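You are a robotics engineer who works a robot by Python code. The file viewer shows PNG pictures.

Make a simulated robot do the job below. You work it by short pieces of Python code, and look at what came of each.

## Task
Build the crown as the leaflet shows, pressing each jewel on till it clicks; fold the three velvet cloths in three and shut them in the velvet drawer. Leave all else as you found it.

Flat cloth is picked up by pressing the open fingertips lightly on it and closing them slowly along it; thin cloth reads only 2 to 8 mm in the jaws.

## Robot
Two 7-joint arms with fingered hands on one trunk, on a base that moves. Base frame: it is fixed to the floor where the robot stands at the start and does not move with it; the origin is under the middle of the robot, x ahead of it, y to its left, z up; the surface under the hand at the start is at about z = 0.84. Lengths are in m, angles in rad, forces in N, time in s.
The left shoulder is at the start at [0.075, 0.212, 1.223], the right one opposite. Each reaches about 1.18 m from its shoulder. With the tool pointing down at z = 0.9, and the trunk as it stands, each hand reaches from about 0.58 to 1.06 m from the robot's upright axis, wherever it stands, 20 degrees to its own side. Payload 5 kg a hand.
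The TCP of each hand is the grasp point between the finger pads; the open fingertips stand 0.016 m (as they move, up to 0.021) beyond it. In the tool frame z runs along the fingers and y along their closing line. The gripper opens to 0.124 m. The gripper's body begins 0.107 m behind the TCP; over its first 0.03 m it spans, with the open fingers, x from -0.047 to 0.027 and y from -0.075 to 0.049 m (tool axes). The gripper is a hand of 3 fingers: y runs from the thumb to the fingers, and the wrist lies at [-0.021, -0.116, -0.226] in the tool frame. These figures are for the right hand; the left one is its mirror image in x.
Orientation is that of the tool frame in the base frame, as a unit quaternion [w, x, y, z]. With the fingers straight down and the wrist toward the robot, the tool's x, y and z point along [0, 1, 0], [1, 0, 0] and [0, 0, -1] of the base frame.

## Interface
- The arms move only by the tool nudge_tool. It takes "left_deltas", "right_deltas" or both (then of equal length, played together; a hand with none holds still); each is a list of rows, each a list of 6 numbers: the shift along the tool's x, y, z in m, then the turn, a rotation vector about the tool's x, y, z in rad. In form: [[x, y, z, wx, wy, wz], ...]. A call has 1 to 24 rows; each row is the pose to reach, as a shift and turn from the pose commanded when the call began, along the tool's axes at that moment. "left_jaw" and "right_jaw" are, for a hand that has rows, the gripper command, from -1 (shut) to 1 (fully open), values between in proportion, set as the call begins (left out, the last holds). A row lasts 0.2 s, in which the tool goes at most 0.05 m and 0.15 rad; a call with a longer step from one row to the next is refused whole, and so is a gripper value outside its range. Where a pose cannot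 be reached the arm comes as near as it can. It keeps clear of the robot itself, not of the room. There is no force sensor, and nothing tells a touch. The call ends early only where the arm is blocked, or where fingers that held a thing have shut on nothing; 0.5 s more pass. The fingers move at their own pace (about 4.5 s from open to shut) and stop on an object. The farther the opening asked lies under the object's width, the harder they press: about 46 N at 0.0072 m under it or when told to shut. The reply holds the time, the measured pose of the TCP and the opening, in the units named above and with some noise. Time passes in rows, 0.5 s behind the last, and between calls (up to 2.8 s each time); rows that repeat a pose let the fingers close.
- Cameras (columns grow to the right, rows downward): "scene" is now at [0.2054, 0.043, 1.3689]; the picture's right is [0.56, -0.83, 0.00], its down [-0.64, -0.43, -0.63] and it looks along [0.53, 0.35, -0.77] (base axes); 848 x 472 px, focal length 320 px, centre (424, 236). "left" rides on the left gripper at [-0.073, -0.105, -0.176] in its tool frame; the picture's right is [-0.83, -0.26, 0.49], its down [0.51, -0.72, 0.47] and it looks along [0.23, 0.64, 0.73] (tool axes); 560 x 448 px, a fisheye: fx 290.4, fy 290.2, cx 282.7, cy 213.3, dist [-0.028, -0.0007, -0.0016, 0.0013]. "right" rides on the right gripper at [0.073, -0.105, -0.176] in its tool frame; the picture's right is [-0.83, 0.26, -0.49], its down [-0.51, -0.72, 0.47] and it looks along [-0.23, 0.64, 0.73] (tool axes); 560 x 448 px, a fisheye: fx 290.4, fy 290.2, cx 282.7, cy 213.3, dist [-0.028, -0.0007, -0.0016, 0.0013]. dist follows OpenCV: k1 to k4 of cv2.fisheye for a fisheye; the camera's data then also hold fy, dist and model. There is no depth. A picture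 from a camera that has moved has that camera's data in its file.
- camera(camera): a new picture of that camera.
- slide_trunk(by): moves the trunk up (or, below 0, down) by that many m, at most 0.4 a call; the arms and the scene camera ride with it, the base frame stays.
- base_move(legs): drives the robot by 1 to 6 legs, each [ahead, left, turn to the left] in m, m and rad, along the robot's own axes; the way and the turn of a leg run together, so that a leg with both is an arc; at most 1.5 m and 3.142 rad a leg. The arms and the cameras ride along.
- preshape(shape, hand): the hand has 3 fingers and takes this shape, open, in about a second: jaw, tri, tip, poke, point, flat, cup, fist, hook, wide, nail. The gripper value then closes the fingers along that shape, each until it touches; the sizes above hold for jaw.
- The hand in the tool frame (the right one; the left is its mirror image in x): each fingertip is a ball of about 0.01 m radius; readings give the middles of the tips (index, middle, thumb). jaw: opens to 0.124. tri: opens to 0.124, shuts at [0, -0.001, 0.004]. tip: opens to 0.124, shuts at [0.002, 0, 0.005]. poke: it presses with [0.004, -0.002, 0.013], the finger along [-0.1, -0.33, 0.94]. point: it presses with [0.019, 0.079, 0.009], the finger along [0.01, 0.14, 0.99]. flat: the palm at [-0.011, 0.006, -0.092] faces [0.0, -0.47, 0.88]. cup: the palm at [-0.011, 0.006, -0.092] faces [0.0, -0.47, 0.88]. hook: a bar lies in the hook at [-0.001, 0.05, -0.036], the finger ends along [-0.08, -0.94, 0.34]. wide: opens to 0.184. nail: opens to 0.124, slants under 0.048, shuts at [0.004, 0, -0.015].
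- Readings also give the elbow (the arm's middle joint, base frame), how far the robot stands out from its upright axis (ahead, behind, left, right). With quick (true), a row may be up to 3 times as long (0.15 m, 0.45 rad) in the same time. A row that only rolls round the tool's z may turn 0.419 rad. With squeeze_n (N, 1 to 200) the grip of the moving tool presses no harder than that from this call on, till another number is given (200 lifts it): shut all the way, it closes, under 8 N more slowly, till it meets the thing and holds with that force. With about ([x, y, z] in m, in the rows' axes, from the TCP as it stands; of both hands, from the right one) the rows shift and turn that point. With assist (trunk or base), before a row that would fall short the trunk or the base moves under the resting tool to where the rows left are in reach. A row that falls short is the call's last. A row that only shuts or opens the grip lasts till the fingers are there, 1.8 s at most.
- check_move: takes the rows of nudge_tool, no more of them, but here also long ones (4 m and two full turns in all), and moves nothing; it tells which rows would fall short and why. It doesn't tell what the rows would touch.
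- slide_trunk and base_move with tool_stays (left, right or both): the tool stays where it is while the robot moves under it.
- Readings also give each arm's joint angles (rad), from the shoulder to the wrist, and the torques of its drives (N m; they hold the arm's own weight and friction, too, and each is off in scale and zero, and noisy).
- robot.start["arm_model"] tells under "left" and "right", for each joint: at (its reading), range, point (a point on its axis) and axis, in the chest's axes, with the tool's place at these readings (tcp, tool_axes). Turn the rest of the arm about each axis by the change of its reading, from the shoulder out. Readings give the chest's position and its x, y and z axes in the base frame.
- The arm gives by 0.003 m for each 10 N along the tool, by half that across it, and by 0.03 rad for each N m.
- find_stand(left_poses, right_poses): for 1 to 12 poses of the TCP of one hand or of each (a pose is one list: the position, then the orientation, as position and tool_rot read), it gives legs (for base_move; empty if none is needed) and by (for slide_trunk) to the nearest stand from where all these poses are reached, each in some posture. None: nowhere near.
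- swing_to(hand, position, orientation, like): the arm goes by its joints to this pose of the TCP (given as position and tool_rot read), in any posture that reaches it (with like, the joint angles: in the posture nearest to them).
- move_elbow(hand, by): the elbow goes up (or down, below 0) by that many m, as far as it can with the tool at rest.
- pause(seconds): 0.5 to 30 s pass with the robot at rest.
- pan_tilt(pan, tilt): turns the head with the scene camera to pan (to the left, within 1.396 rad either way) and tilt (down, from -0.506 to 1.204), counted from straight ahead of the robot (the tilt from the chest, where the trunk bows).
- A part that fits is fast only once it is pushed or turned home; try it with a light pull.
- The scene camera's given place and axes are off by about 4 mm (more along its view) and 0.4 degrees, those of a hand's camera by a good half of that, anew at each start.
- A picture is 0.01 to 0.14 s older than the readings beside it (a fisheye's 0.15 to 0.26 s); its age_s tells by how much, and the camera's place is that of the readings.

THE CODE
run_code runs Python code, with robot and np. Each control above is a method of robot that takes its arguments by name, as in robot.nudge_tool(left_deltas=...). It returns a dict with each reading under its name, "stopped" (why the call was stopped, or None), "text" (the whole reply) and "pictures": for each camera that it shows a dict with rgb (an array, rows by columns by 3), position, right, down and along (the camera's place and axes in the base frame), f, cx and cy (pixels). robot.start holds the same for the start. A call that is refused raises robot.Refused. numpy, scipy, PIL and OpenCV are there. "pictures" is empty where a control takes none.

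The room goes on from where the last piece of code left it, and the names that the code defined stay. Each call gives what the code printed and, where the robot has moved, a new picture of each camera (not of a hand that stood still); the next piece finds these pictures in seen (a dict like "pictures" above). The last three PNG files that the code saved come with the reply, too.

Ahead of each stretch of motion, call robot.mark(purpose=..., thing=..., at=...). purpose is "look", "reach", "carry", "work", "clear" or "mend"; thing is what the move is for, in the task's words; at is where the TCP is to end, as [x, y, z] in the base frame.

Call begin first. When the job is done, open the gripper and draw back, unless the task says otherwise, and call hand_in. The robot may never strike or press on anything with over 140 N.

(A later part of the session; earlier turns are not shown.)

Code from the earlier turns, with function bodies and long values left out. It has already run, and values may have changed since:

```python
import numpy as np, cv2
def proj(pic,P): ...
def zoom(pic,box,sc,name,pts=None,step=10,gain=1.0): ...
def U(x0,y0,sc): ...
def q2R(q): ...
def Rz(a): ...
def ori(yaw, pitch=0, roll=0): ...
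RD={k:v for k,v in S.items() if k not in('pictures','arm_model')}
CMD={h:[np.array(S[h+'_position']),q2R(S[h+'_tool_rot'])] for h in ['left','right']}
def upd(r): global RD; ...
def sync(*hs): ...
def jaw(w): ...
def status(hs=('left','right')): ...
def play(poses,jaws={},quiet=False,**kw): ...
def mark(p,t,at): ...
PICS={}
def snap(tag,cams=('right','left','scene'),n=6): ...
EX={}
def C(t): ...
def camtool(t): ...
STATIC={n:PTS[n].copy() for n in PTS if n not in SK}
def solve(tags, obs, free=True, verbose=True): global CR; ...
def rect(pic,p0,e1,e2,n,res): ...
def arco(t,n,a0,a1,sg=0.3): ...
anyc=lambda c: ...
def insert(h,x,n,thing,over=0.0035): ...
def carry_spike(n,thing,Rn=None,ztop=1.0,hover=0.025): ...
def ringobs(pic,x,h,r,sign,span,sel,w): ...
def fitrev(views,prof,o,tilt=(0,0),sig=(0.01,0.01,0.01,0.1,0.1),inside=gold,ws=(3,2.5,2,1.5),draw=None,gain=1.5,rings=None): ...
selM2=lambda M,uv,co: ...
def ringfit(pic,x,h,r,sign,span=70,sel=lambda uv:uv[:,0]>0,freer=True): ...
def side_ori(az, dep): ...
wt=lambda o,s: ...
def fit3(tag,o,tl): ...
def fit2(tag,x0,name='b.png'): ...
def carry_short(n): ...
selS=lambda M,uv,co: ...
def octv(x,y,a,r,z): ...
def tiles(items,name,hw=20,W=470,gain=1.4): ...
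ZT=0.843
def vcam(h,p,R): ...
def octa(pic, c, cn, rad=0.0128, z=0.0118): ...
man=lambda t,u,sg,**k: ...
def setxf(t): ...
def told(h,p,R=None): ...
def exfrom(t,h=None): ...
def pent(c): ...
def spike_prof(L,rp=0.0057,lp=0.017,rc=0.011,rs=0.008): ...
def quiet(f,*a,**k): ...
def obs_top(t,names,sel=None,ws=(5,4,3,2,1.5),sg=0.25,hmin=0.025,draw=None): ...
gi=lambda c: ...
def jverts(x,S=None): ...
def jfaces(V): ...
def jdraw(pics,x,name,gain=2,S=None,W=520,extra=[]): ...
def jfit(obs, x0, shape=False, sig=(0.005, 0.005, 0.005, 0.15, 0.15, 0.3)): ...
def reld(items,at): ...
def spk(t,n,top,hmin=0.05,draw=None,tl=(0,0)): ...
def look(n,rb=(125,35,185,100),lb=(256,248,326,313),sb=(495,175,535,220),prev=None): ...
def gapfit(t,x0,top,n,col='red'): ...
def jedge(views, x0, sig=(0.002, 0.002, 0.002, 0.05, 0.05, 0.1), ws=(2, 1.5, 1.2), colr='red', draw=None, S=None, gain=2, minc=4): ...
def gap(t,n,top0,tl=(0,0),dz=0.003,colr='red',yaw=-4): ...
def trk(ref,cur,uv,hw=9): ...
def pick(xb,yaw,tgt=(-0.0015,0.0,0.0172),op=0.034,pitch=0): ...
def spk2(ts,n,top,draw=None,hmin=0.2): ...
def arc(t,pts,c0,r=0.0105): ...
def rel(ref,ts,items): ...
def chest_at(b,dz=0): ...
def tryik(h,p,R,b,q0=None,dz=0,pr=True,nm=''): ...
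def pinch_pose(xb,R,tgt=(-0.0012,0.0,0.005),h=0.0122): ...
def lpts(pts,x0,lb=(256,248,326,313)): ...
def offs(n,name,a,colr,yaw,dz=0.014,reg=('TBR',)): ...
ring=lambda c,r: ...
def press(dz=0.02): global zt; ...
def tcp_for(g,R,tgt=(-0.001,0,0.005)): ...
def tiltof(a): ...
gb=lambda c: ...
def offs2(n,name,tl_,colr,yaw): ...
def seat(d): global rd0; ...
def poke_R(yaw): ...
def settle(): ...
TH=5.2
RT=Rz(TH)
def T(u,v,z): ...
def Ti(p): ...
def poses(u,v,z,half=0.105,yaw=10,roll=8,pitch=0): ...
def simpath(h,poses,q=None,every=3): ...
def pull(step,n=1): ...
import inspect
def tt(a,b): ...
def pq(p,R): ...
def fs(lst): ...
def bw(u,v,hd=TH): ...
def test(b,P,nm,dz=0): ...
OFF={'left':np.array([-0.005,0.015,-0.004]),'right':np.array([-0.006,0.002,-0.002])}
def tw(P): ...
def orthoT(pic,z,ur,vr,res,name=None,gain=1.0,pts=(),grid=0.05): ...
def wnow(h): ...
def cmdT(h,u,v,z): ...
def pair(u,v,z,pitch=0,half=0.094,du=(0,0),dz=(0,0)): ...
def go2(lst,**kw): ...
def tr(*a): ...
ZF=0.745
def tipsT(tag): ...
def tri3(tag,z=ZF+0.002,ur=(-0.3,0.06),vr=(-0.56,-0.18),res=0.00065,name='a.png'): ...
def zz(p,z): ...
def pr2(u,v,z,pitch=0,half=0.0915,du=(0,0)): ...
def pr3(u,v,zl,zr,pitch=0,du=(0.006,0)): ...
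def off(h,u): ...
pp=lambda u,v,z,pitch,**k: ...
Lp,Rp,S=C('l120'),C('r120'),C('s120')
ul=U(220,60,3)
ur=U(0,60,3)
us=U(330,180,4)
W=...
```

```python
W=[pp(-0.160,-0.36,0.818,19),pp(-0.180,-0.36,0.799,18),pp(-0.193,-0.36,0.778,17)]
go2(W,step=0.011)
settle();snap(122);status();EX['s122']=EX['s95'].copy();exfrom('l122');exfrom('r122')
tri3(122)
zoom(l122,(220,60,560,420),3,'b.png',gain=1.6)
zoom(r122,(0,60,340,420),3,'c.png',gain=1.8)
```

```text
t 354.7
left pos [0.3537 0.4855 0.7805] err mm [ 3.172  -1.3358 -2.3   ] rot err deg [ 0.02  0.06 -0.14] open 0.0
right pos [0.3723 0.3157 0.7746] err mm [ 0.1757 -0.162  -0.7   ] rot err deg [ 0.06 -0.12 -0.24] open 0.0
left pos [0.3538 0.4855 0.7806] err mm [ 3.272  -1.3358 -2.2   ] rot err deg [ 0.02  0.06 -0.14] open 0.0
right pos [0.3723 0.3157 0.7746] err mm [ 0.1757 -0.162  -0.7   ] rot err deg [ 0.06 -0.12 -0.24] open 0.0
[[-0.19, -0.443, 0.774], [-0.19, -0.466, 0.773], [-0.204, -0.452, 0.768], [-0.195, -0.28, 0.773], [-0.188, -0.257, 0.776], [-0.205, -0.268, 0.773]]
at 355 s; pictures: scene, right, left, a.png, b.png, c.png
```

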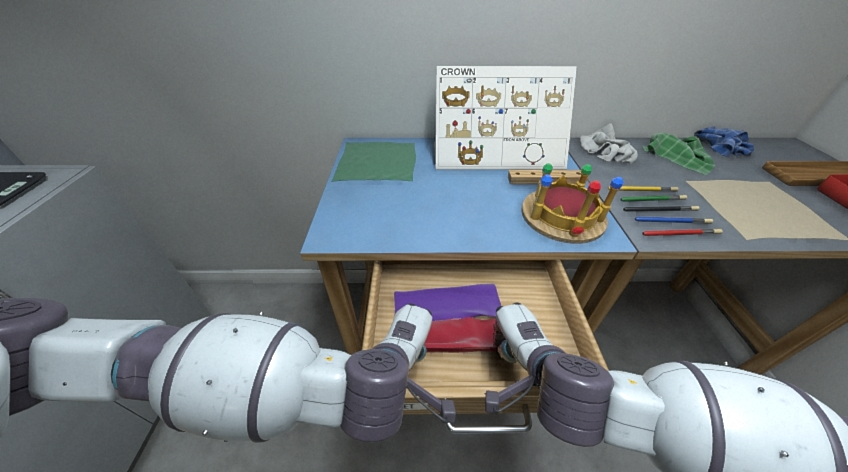

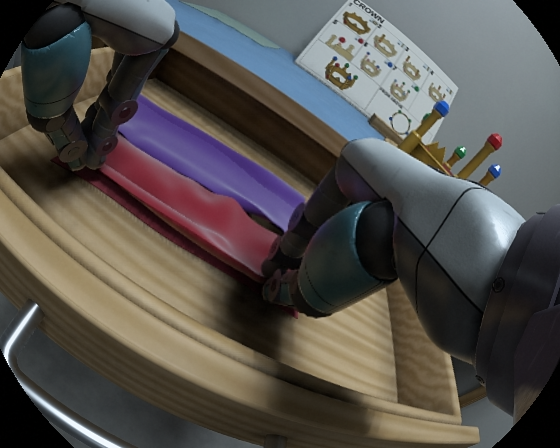

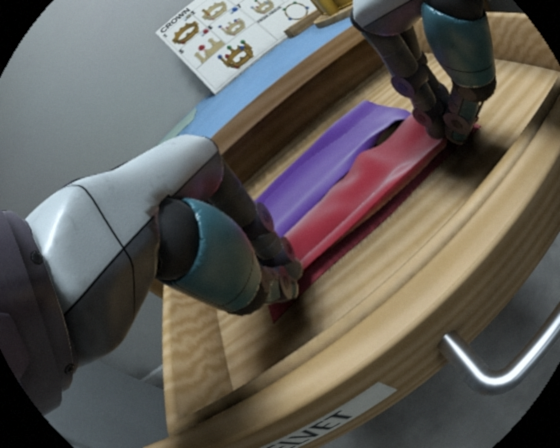

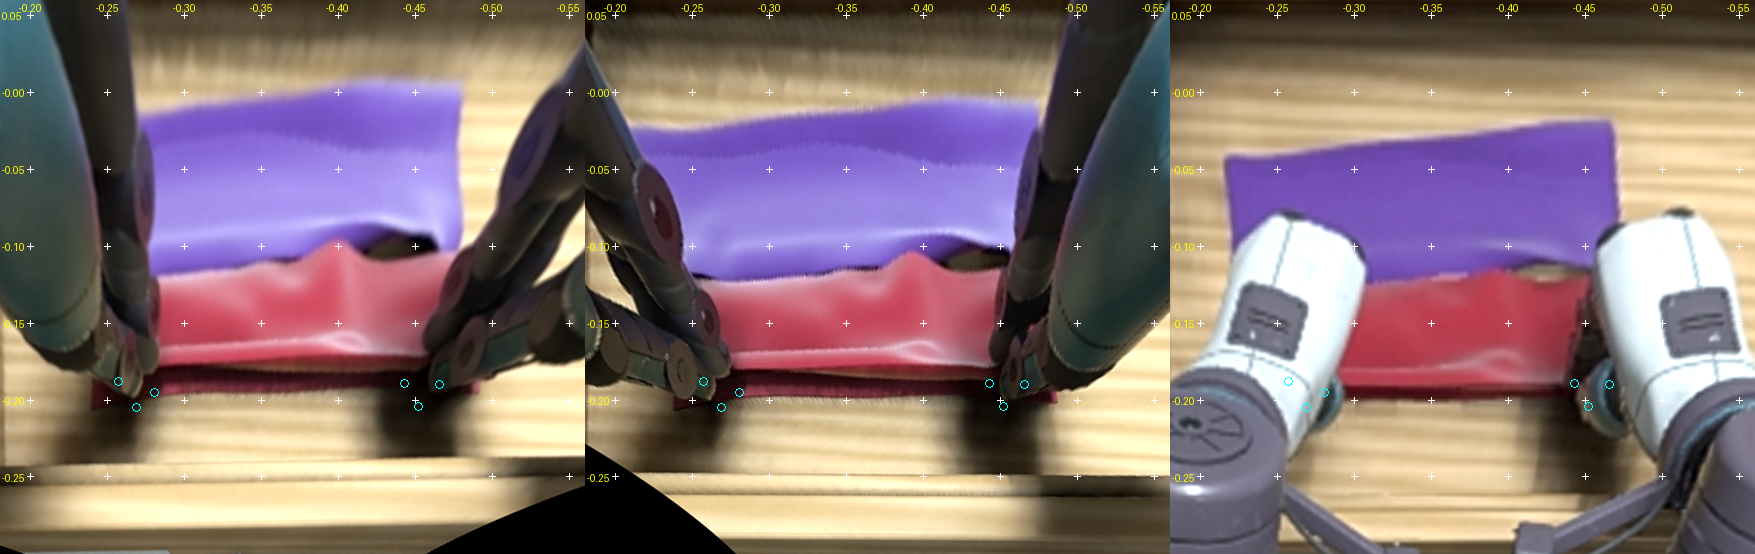

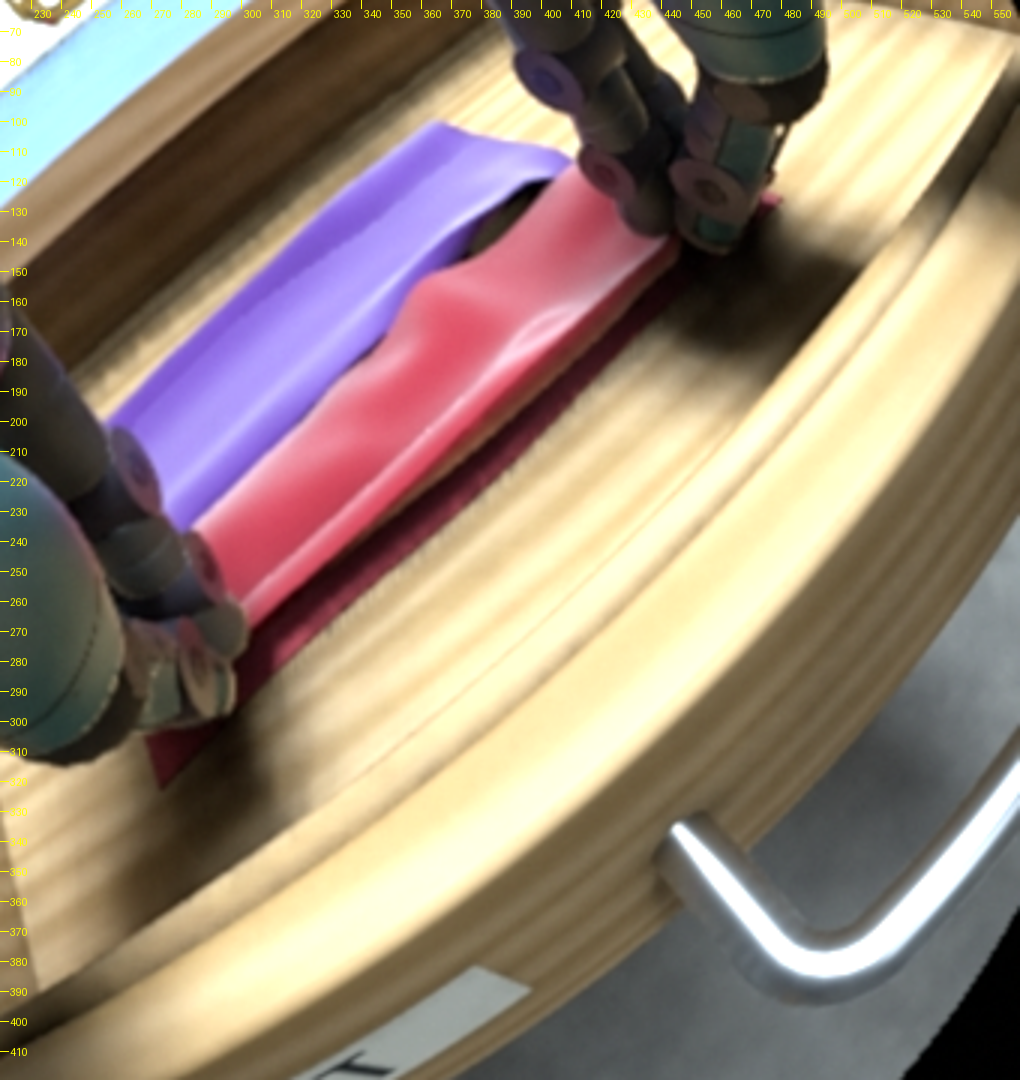

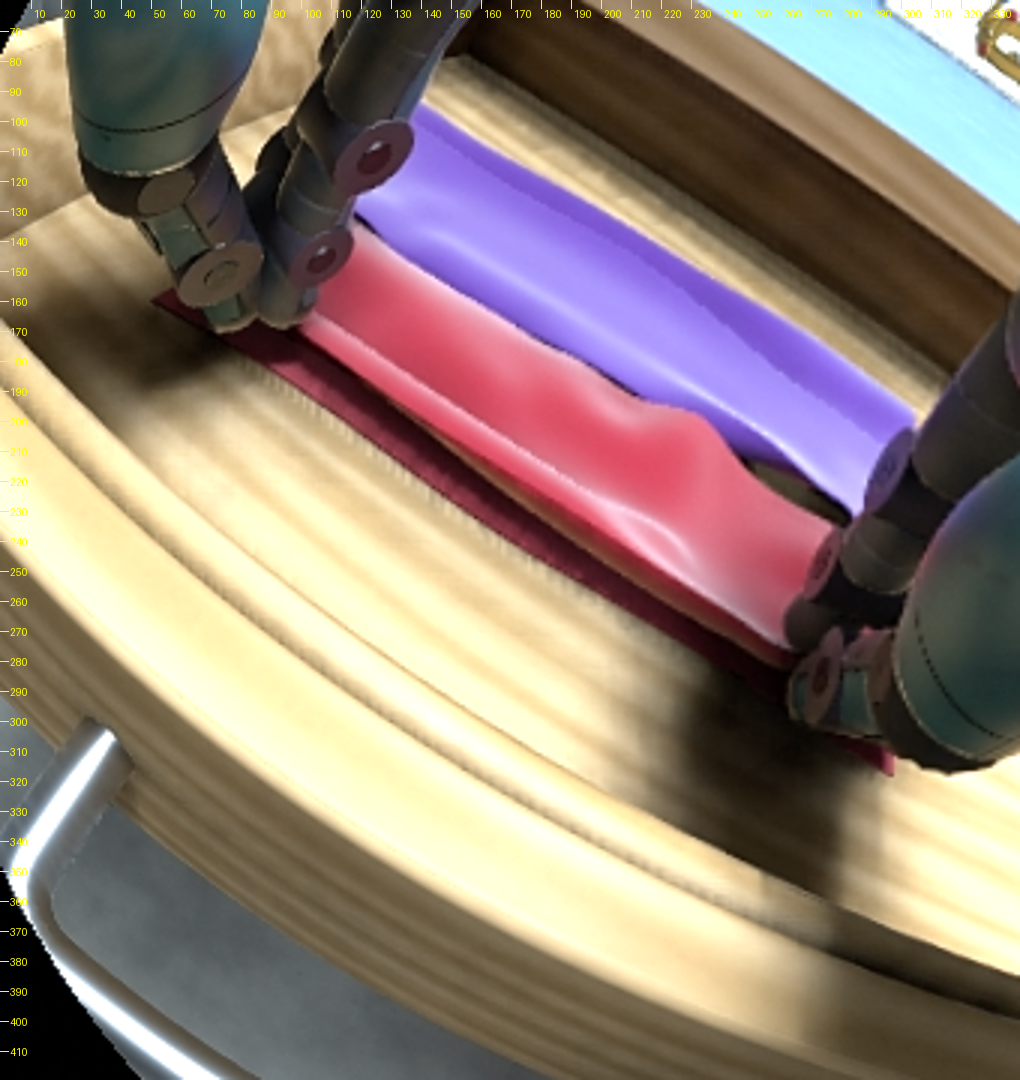

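```python
mark('clear','red velvet cloth',T(-0.19,-0.45,0.85))
P=[pp(-0.194-a,-0.36,0.777+b,17-c) for a,b,c in ((0,0.0,0),(0,0.001,0),(0.001,0.004,0),(0.002,0.011,1),(0.003,0.024,3),(0.0,0.045,7),(-0.008,0.075,12))]
play({h:[p[h] for p in P] for h in OFF},{'left':jaw(0.034),'right':jaw(0.034)})
settle();snap(123);EX['s123']=EX['s95'].copy();exfrom('l123');exfrom('r123')
tri3(123,z=ZF+0.008)
zoom(l123,(220,60,560,420),3,'b.png',gain=1.6)
zoom(r123,(0,60,340,420),3,'c.png',gain=1.8)
```

```text
t 357.0
left pos [0.3609 0.4866 0.8536] err mm [ 3.4008 -0.8702 -3.2   ] rot err deg [ 0.21  0.1  -0.04] open 0.035
right pos [0.3793 0.3172 0.8482] err mm [ 0.2045  0.7036 -1.1   ] rot err deg [ 0.08 -0.06  0.  ] open 0.0346
[[-0.159, -0.439, 0.848], [-0.158, -0.465, 0.848], [-0.214, -0.452, 0.845], [-0.166, -0.285, 0.848], [-0.158, -0.261, 0.85], [-0.216, -0.264, 0.846]]
at 357 s; pictures: scene, right, left, a.png, b.png, c.png
```

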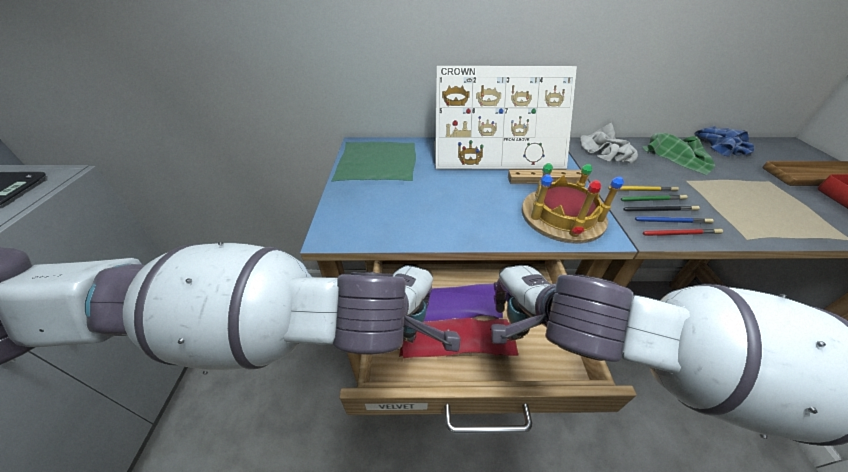

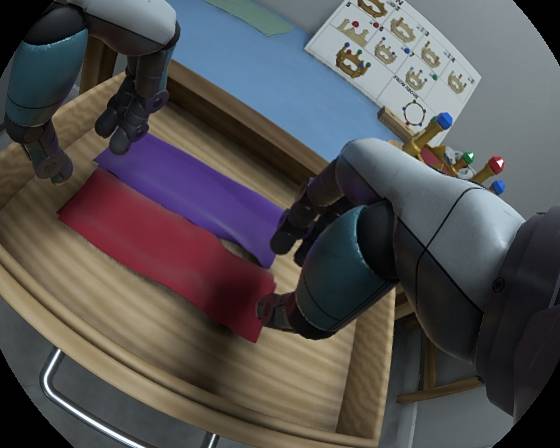

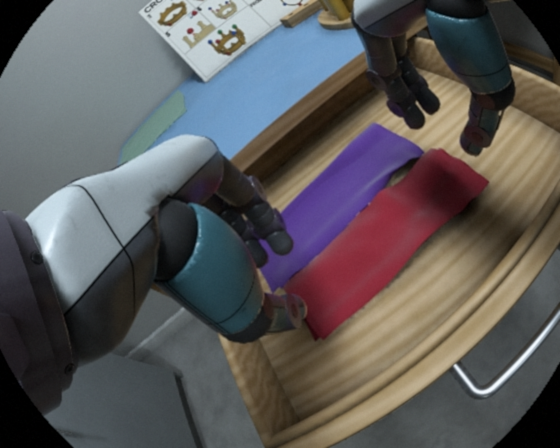

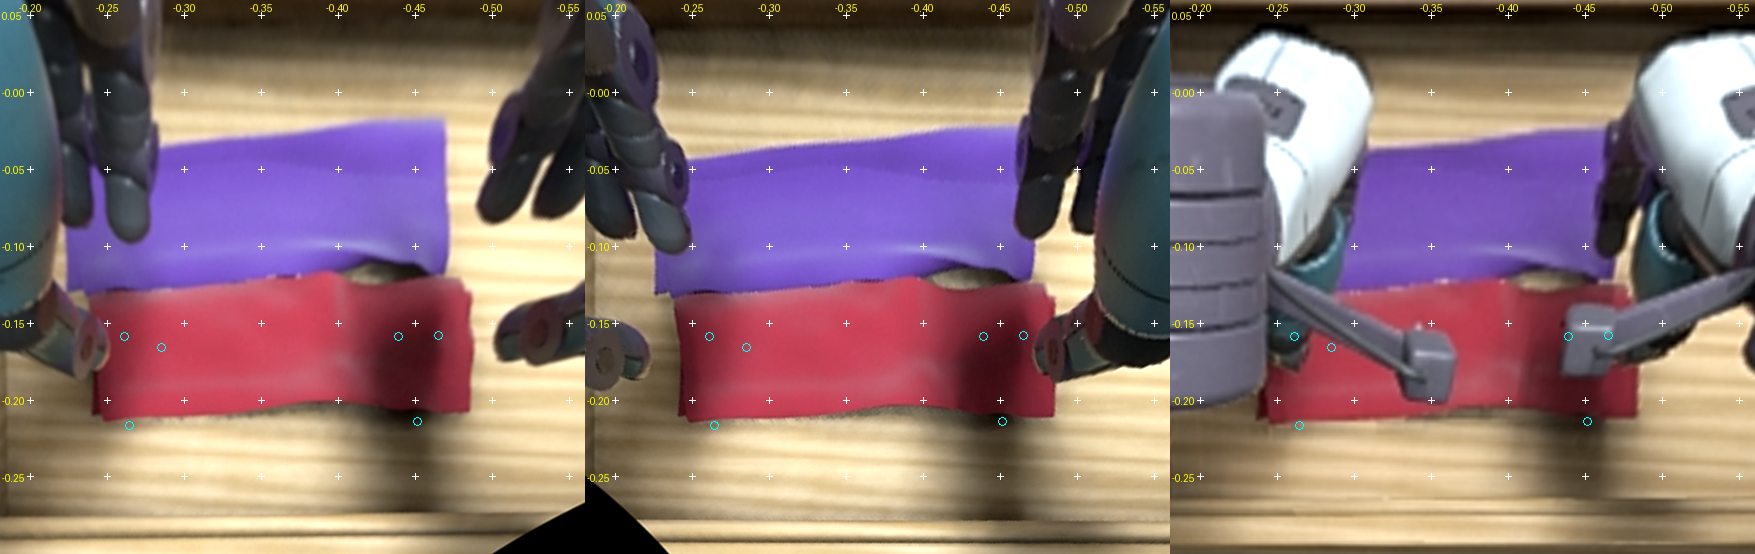

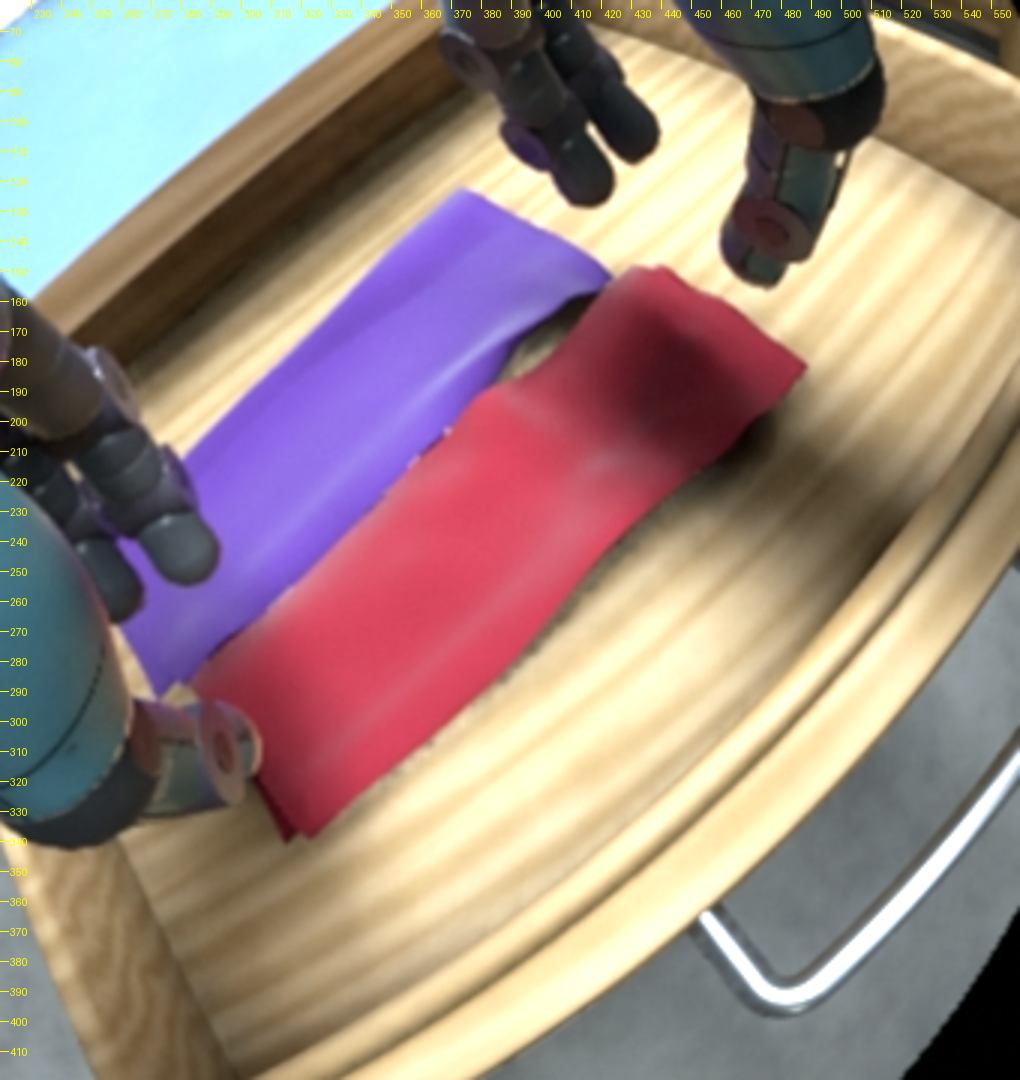

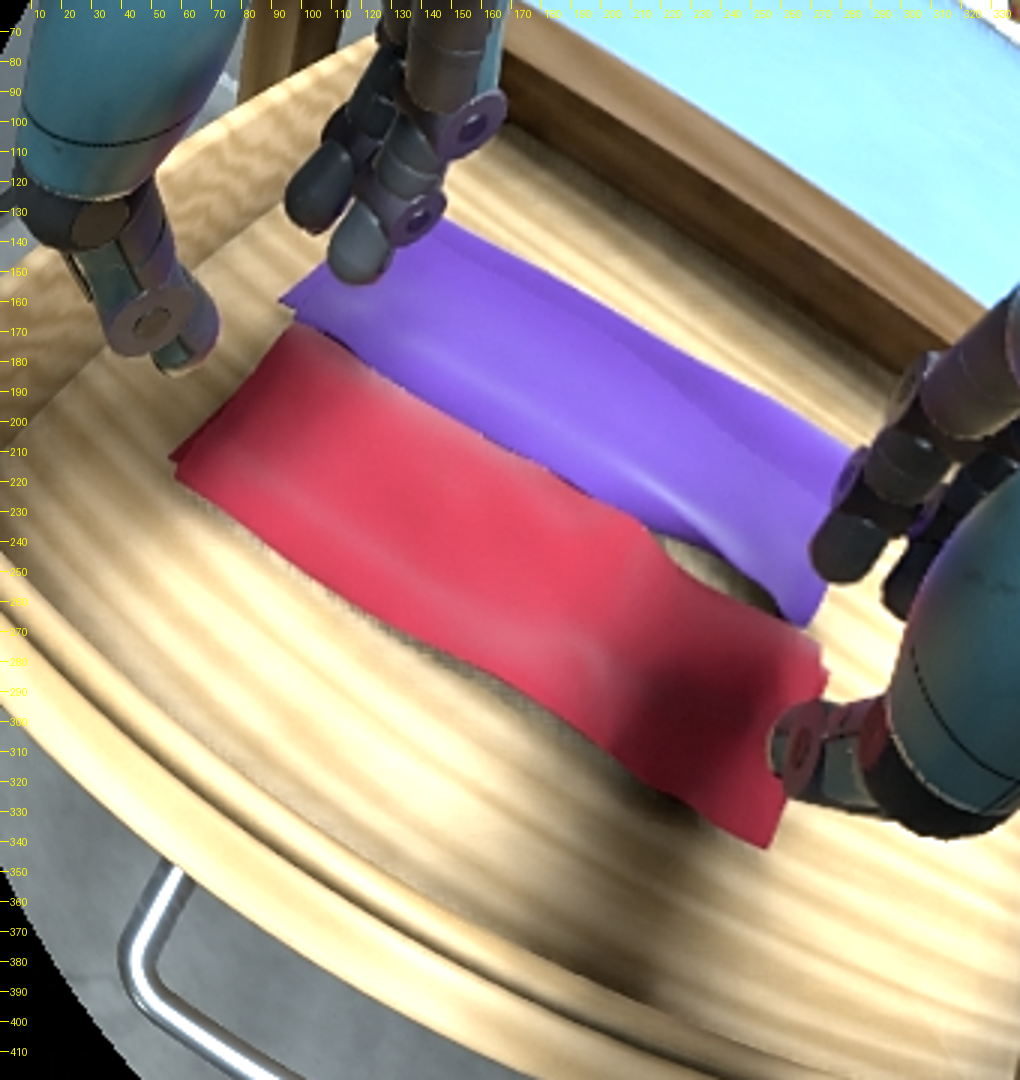

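```python
u=U(0,0,3)
print('knee',tr((C('l106'),*u(1465,1235)),(C('r106'),*u(240,1255))),'toe',tr((C('l106'),*u(1378,1100)),(C('r106'),*u(315,1122))))
print(RD['robot x, y, heading'],Ti(np.r_[RD['robot x, y, heading'][:2],0]))
for ub,vb in ((-0.653,-0.216),(-0.633,-0.216),(-0.643,-0.19)):
    b=bw(ub,vb);print('--- base',ub,vb)
    test(b,poses(0.385,-0.132,0.858,0.094,9,0,0),'green')
b=bw(-0.753,-0.276)
for nm,a in dict(hi=(-0.2,0.93,-25),mid=(-0.24,0.885,-28),turn=(-0.262,0.835,-30),end=(-0.205,0.785,-22)).items(): test(b,poses(a[0],-0.36,a[1],0.094,9,0,a[2]),nm)
orthoT(C('s123'),ZT+0.002,(0.26,0.6),(-0.36,0.03),0.0005,'a.png',gain=1.3);
```

```text
knee (array([-0.6352, -0.3801,  0.4689]), [0.0055, 0.0055]) toe (array([-0.4914, -0.3774,  0.4301]), [0.0022, 0.0022])
[-0.2037, 0.4334, 0.087] [-0.7532 -0.28    0.    ]
--- base -0.653 -0.216
green left [ 1.73  0.55 -1.18  0.99  0.99 -0.97  0.38] err 0.0 0.0 elbow [0.37 0.94 1.09] wrist [0.79 0.81 1.08]
green right [ 1.81  0.01 -1.24  0.62  0.91 -0.94  0.42] err 0.0 0.0 elbow [0.43 0.33 1.11] wrist [0.82 0.54 1.08]
--- base -0.633 -0.216
green left [ 1.71  0.6  -1.2   1.09  0.97 -0.98  0.44] err 0.0 0.0 elbow [0.38 0.96 1.09] wrist [0.79 0.81 1.08]
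green right [ 1.79  0.08 -1.27  0.78  0.88 -0.98  0.51] err 0.0 0.0 elbow [0.45 0.29 1.1 ] wrist [0.82 0.54 1.08]
--- base -0.643 -0.19
green left [ 1.73  0.54 -1.2   1.04  0.96 -0.98  0.45] err 0.0 0.0 elbow [0.38 0.96 1.09] wrist [0.79 0.81 1.08]
green right [ 1.79  0.09 -1.25  0.74  0.91 -0.96  0.45] err 0.0 0.0 elbow [0.44 0.31 1.1 ] wrist [0.82 0.54 1.08]
hi left [ 1.7   0.72 -1.25  2.19  1.18 -1.73  1.3 ] err 0.0 0.0 elbow [0.23 0.94 1.1 ] wrist [0.34 0.52 1.18]
hi right [ 1.7   0.86 -1.23  2.17  1.23 -1.63  0.99] err 0.0 0.0 elbow [ 0.19 -0.12  1.11] wrist [0.36 0.29 1.18]
mid left [ 1.63  0.73 -1.29  2.24  1.14 -1.71  1.35] err 0.0 0.0 elbow [0.22 0.94 1.07] wrist [0.31 0.51 1.14]
mid right [ 1.63  0.89 -1.28  2.23  1.19 -1.61  1.02] err 0.0 0.0 elbow [ 0.17 -0.12  1.09] wrist [0.33 0.29 1.14]
turn left [ 1.56  0.73 -1.34  2.24  1.08 -1.68  1.35] err 0.0 0.0 elbow [0.21 0.94 1.04] wrist [0.3  0.51 1.09]
turn right [ 1.57  0.9  -1.33  2.23  1.13 -1.57  1.03] err 0.0 0.0 elbow [ 0.16 -0.13  1.07] wrist [0.32 0.29 1.09]
end left [ 1.51  0.74 -1.38  2.15  0.87 -1.56  1.29] err 0.0 0.0 elbow [0.19 0.94 1.03] wrist [0.32 0.52 1.04]
end right [ 1.52  0.88 -1.37  2.13  0.94 -1.41  0.99] err 0.0 0.0 elbow [ 0.16 -0.12  1.06] wrist [0.34 0.28 1.04]
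at 357 s; pictures: a.png
```

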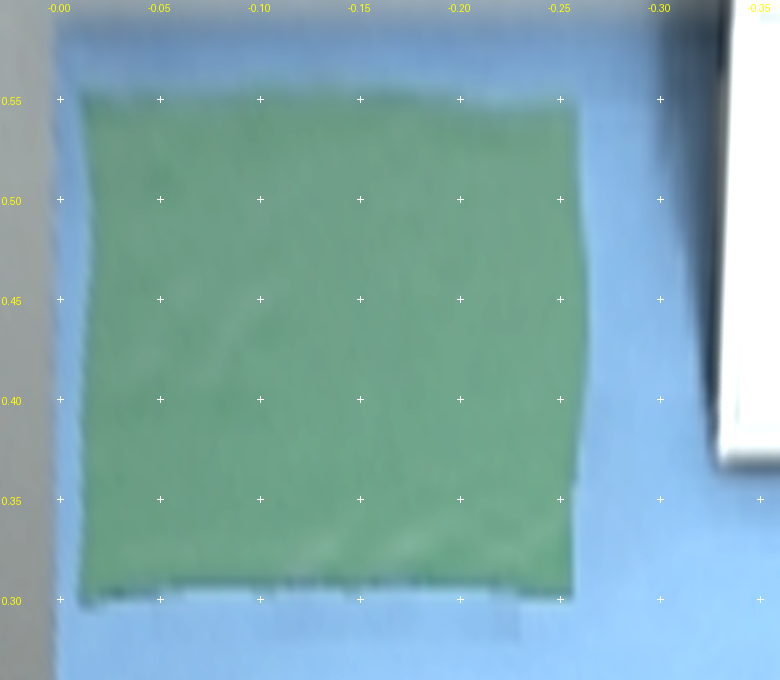

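```python
RH0={'left':ori(TH-11,-0.2),'right':ori(TH+8,-0.3)}
OFFF={'left':np.array([-0.007,0.018,-0.004]),'right':np.array([-0.005,0.0,0.002])}
mark('reach','green velvet cloth',T(0.388,-0.229,0.862))
W=[pair(-0.12,-0.335,0.915,2),pair(0.05,-0.26,0.94,0),pair(0.262,-0.195,0.912,0)]
go2(W,check=True)
go2(W,step=0.04)
print(RD['left_elbow'],RD['right_elbow'],RD['right_joint angles'])
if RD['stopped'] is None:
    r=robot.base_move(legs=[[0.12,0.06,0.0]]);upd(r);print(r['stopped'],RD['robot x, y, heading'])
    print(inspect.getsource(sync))
```

```text
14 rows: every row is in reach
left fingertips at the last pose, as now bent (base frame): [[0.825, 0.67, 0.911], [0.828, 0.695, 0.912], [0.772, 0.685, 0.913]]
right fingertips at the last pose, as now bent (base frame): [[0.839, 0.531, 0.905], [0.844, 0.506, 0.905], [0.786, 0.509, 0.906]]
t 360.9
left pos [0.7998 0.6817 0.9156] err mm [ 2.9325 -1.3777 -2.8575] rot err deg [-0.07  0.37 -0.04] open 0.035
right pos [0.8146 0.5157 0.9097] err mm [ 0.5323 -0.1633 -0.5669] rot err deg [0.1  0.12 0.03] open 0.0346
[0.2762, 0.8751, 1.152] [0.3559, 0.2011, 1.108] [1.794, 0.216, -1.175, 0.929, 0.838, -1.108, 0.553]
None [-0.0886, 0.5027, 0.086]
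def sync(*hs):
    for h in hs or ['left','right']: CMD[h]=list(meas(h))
at 363 s; pictures: scene, right, left
```

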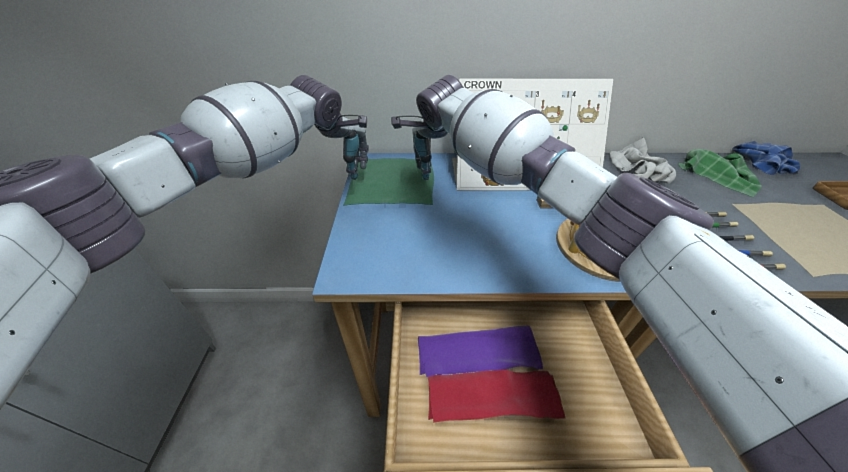

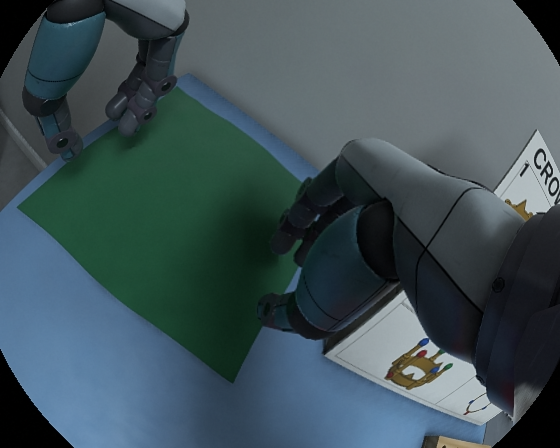

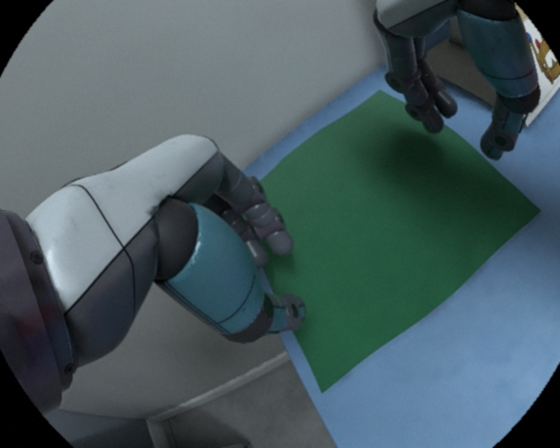

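```python
def ride(b0,b1):
    dR=Rz(np.degrees(b1[2]-b0[2])) if abs(Rz(90)[0,0])<1e-6 else Rz(b1[2]-b0[2])
    for h in CMD:
        CMD[h]=[np.r_[b1[:2],0]+dR@(CMD[h][0]-np.r_[b0[:2],0]),dR@CMD[h][1]]
print(Rz(90).round(2))
ride([-0.2037,0.4334,0.087],RD['robot x, y, heading']);status()
snap(124)
EX['l124']=EX['l97'].copy();EX['r124']=EX['r97'].copy();EX['s124']=EX['s95'].copy()
names=['green'+str(i) for i in range(4)]+['tc','lbl']
for t,nm in (('l124','a.png'),('r124','b.png')):
    P=C(t); pts=[proj(P,STATIC[n]) for n in names]
    zoom(PICS[t],(0,0,560,448),3,nm,pts=pts,step=20,gain=1.6)
```

```text
[[ 0. -1.  0.]
 [ 1.  0.  0.]
 [ 0.  0.  1.]]
left pos [0.9142 0.7494 0.9158] err mm [ 1.9833 -1.977  -2.6575] rot err deg [-0.    0.12 -0.06] open 0.035
right pos [0.9288 0.5833 0.91  ] err mm [-0.4496 -0.8455 -0.2669] rot err deg [ 0.12 -0.04 -0.07] open 0.0346
at 363 s; pictures: a.png, b.png
```

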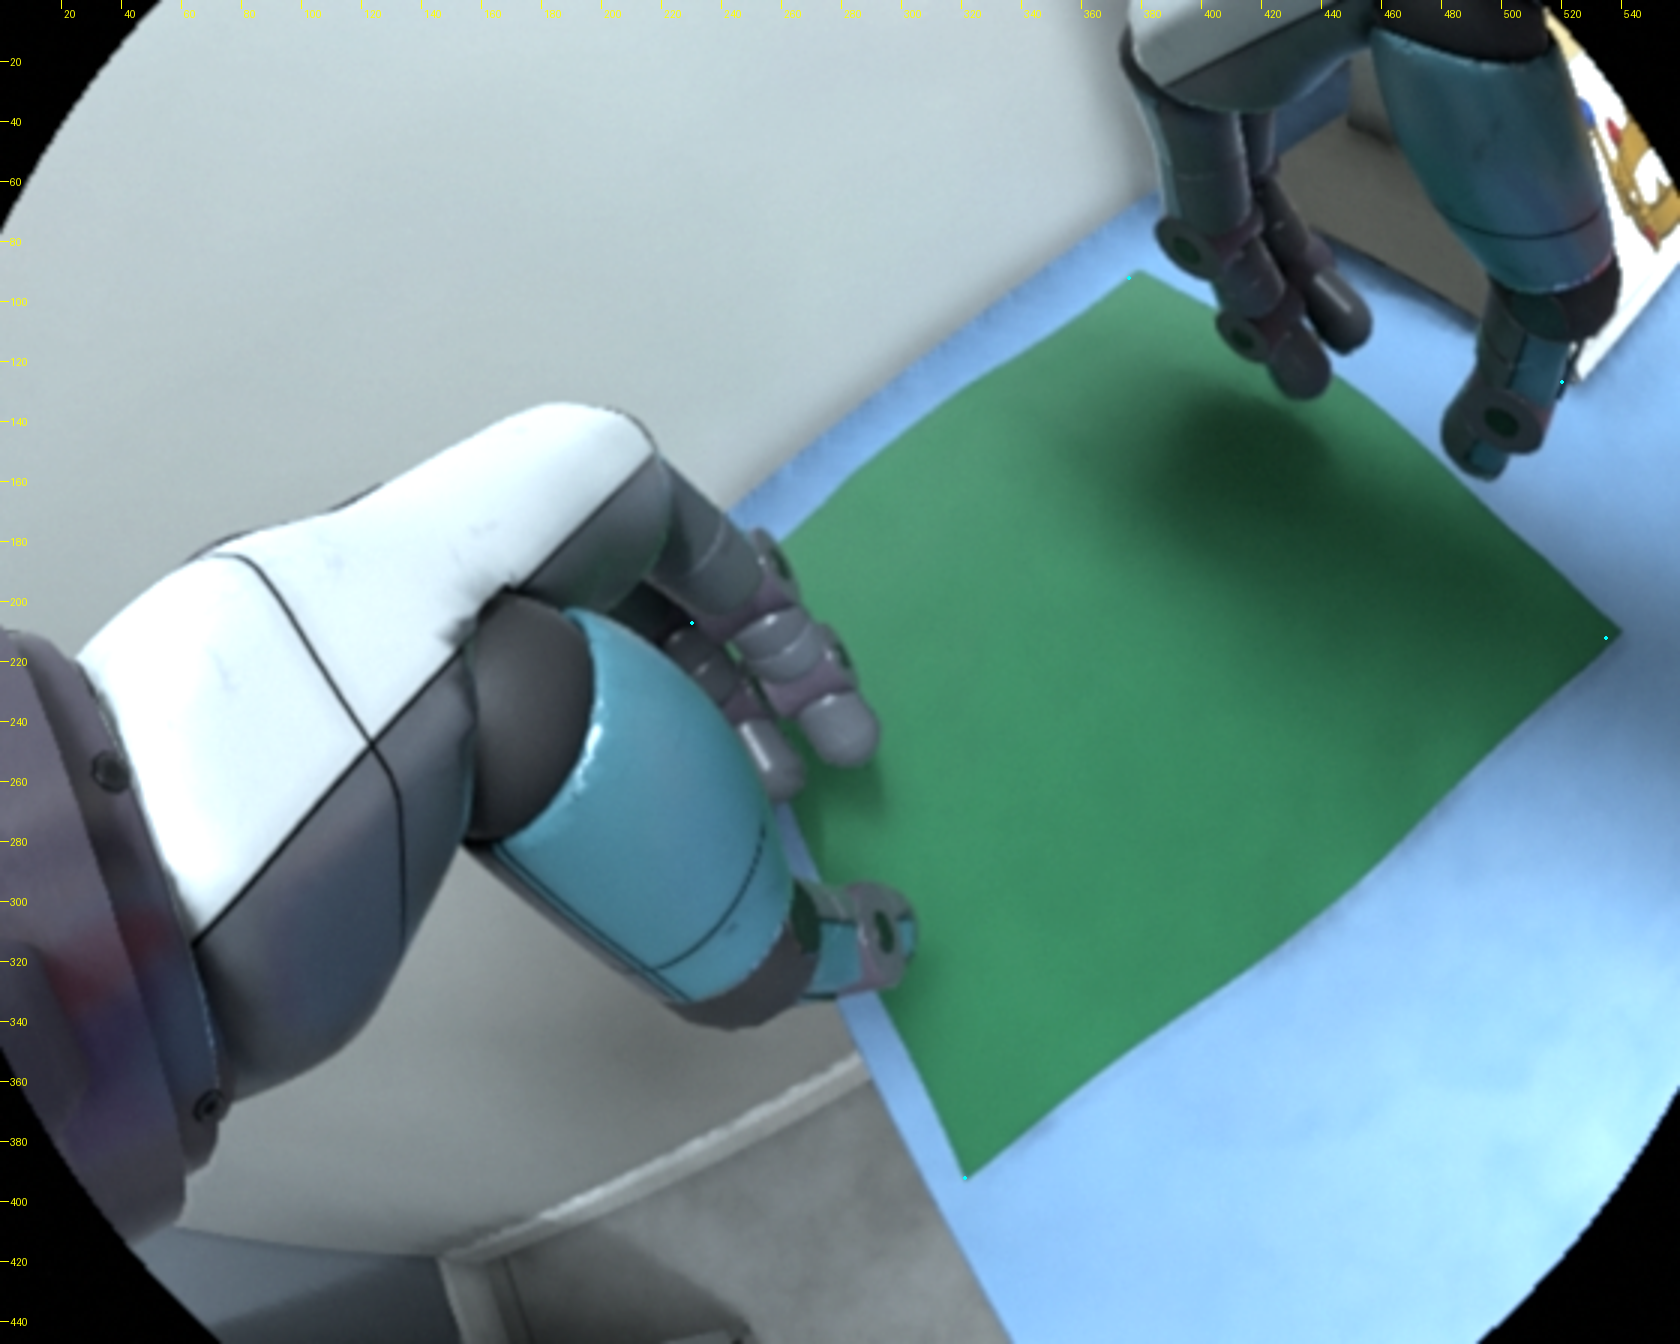

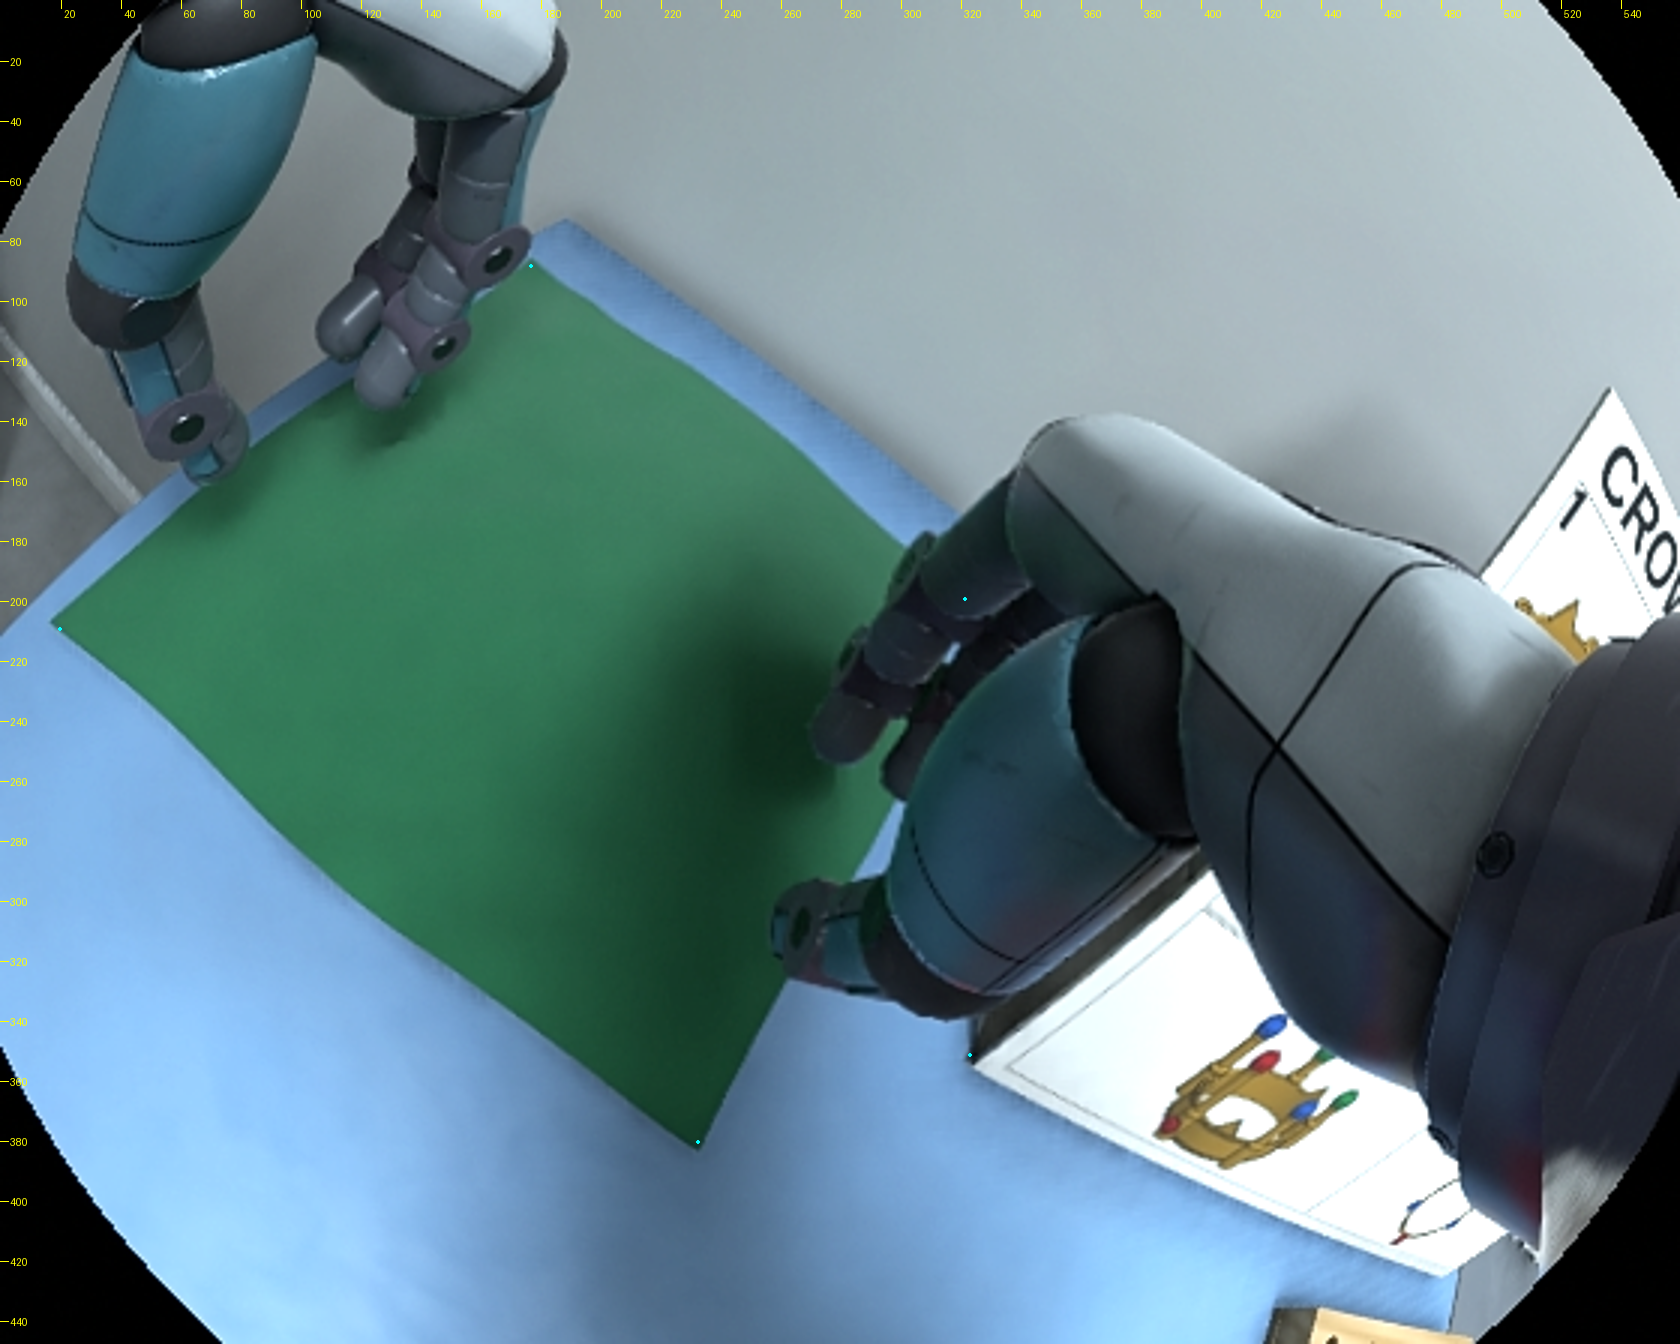

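```python
u=U(0,0,3)
obs=man('l124',u,0.8,green0=(1623,631),green1=(968,1181),green3=(1139,269),lbl=(1577,381))
obs+=man('r124',u,0.8,green0=(698,1152),green1=(49,622),green2=(531,259),lbl=(968,1062))
solve(['r124','l124'],obs,free=False)
for t,h in (('r124','right'),('l124','left')):
    pw,Rw=camtool(t); OFF[h]=pw-np.array(RD[h+'_position']); print(h,'world',Ti(pw).round(4),'world-told',OFF[h].round(4),'z axis',(RT.T@Rw[:,2]).round(3),'told z',(RT.T@q2R(RD[h+'_tool_rot'])[:,2]).round(3))
tri3(124,z=ZT+0.002,ur=(0.26,0.6),vr=(-0.33,0.03))
```

```text
crown moved [0. 0. 0.] ex {'r124': [-3.4, 2.9, -1.8, -13.7, 2.2, 7.7], 'l124': [-3.0, 22.8, -8.1, -14.1, 7.1, 33.9]}
res [('l124', 'green0', [-0.2, 0.6]), ('l124', 'lbl', [-0.2, -1.3]), ('r124', 'green0', [-0.8, -0.5]), ('r124', 'lbl', [1.0, 0.1])]
right world [ 0.3849 -0.2317  0.9087] world-told [-0.0034  0.0014 -0.0013] z axis [-0.008 -0.012 -1.   ] told z [-0.004  0.001 -1.   ]
left world [ 0.3845 -0.0422  0.906 ] world-told [-0.0064  0.024  -0.0098] z axis [-0.014 -0.013 -1.   ] told z [-0.006  0.001 -1.   ]
[[0.41, -0.218, 0.903], [0.414, -0.244, 0.904], [0.357, -0.236, 0.905], [0.408, -0.055, 0.901], [0.414, -0.031, 0.902], [0.356, -0.038, 0.903]]
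at 363 s; pictures: a.png
```

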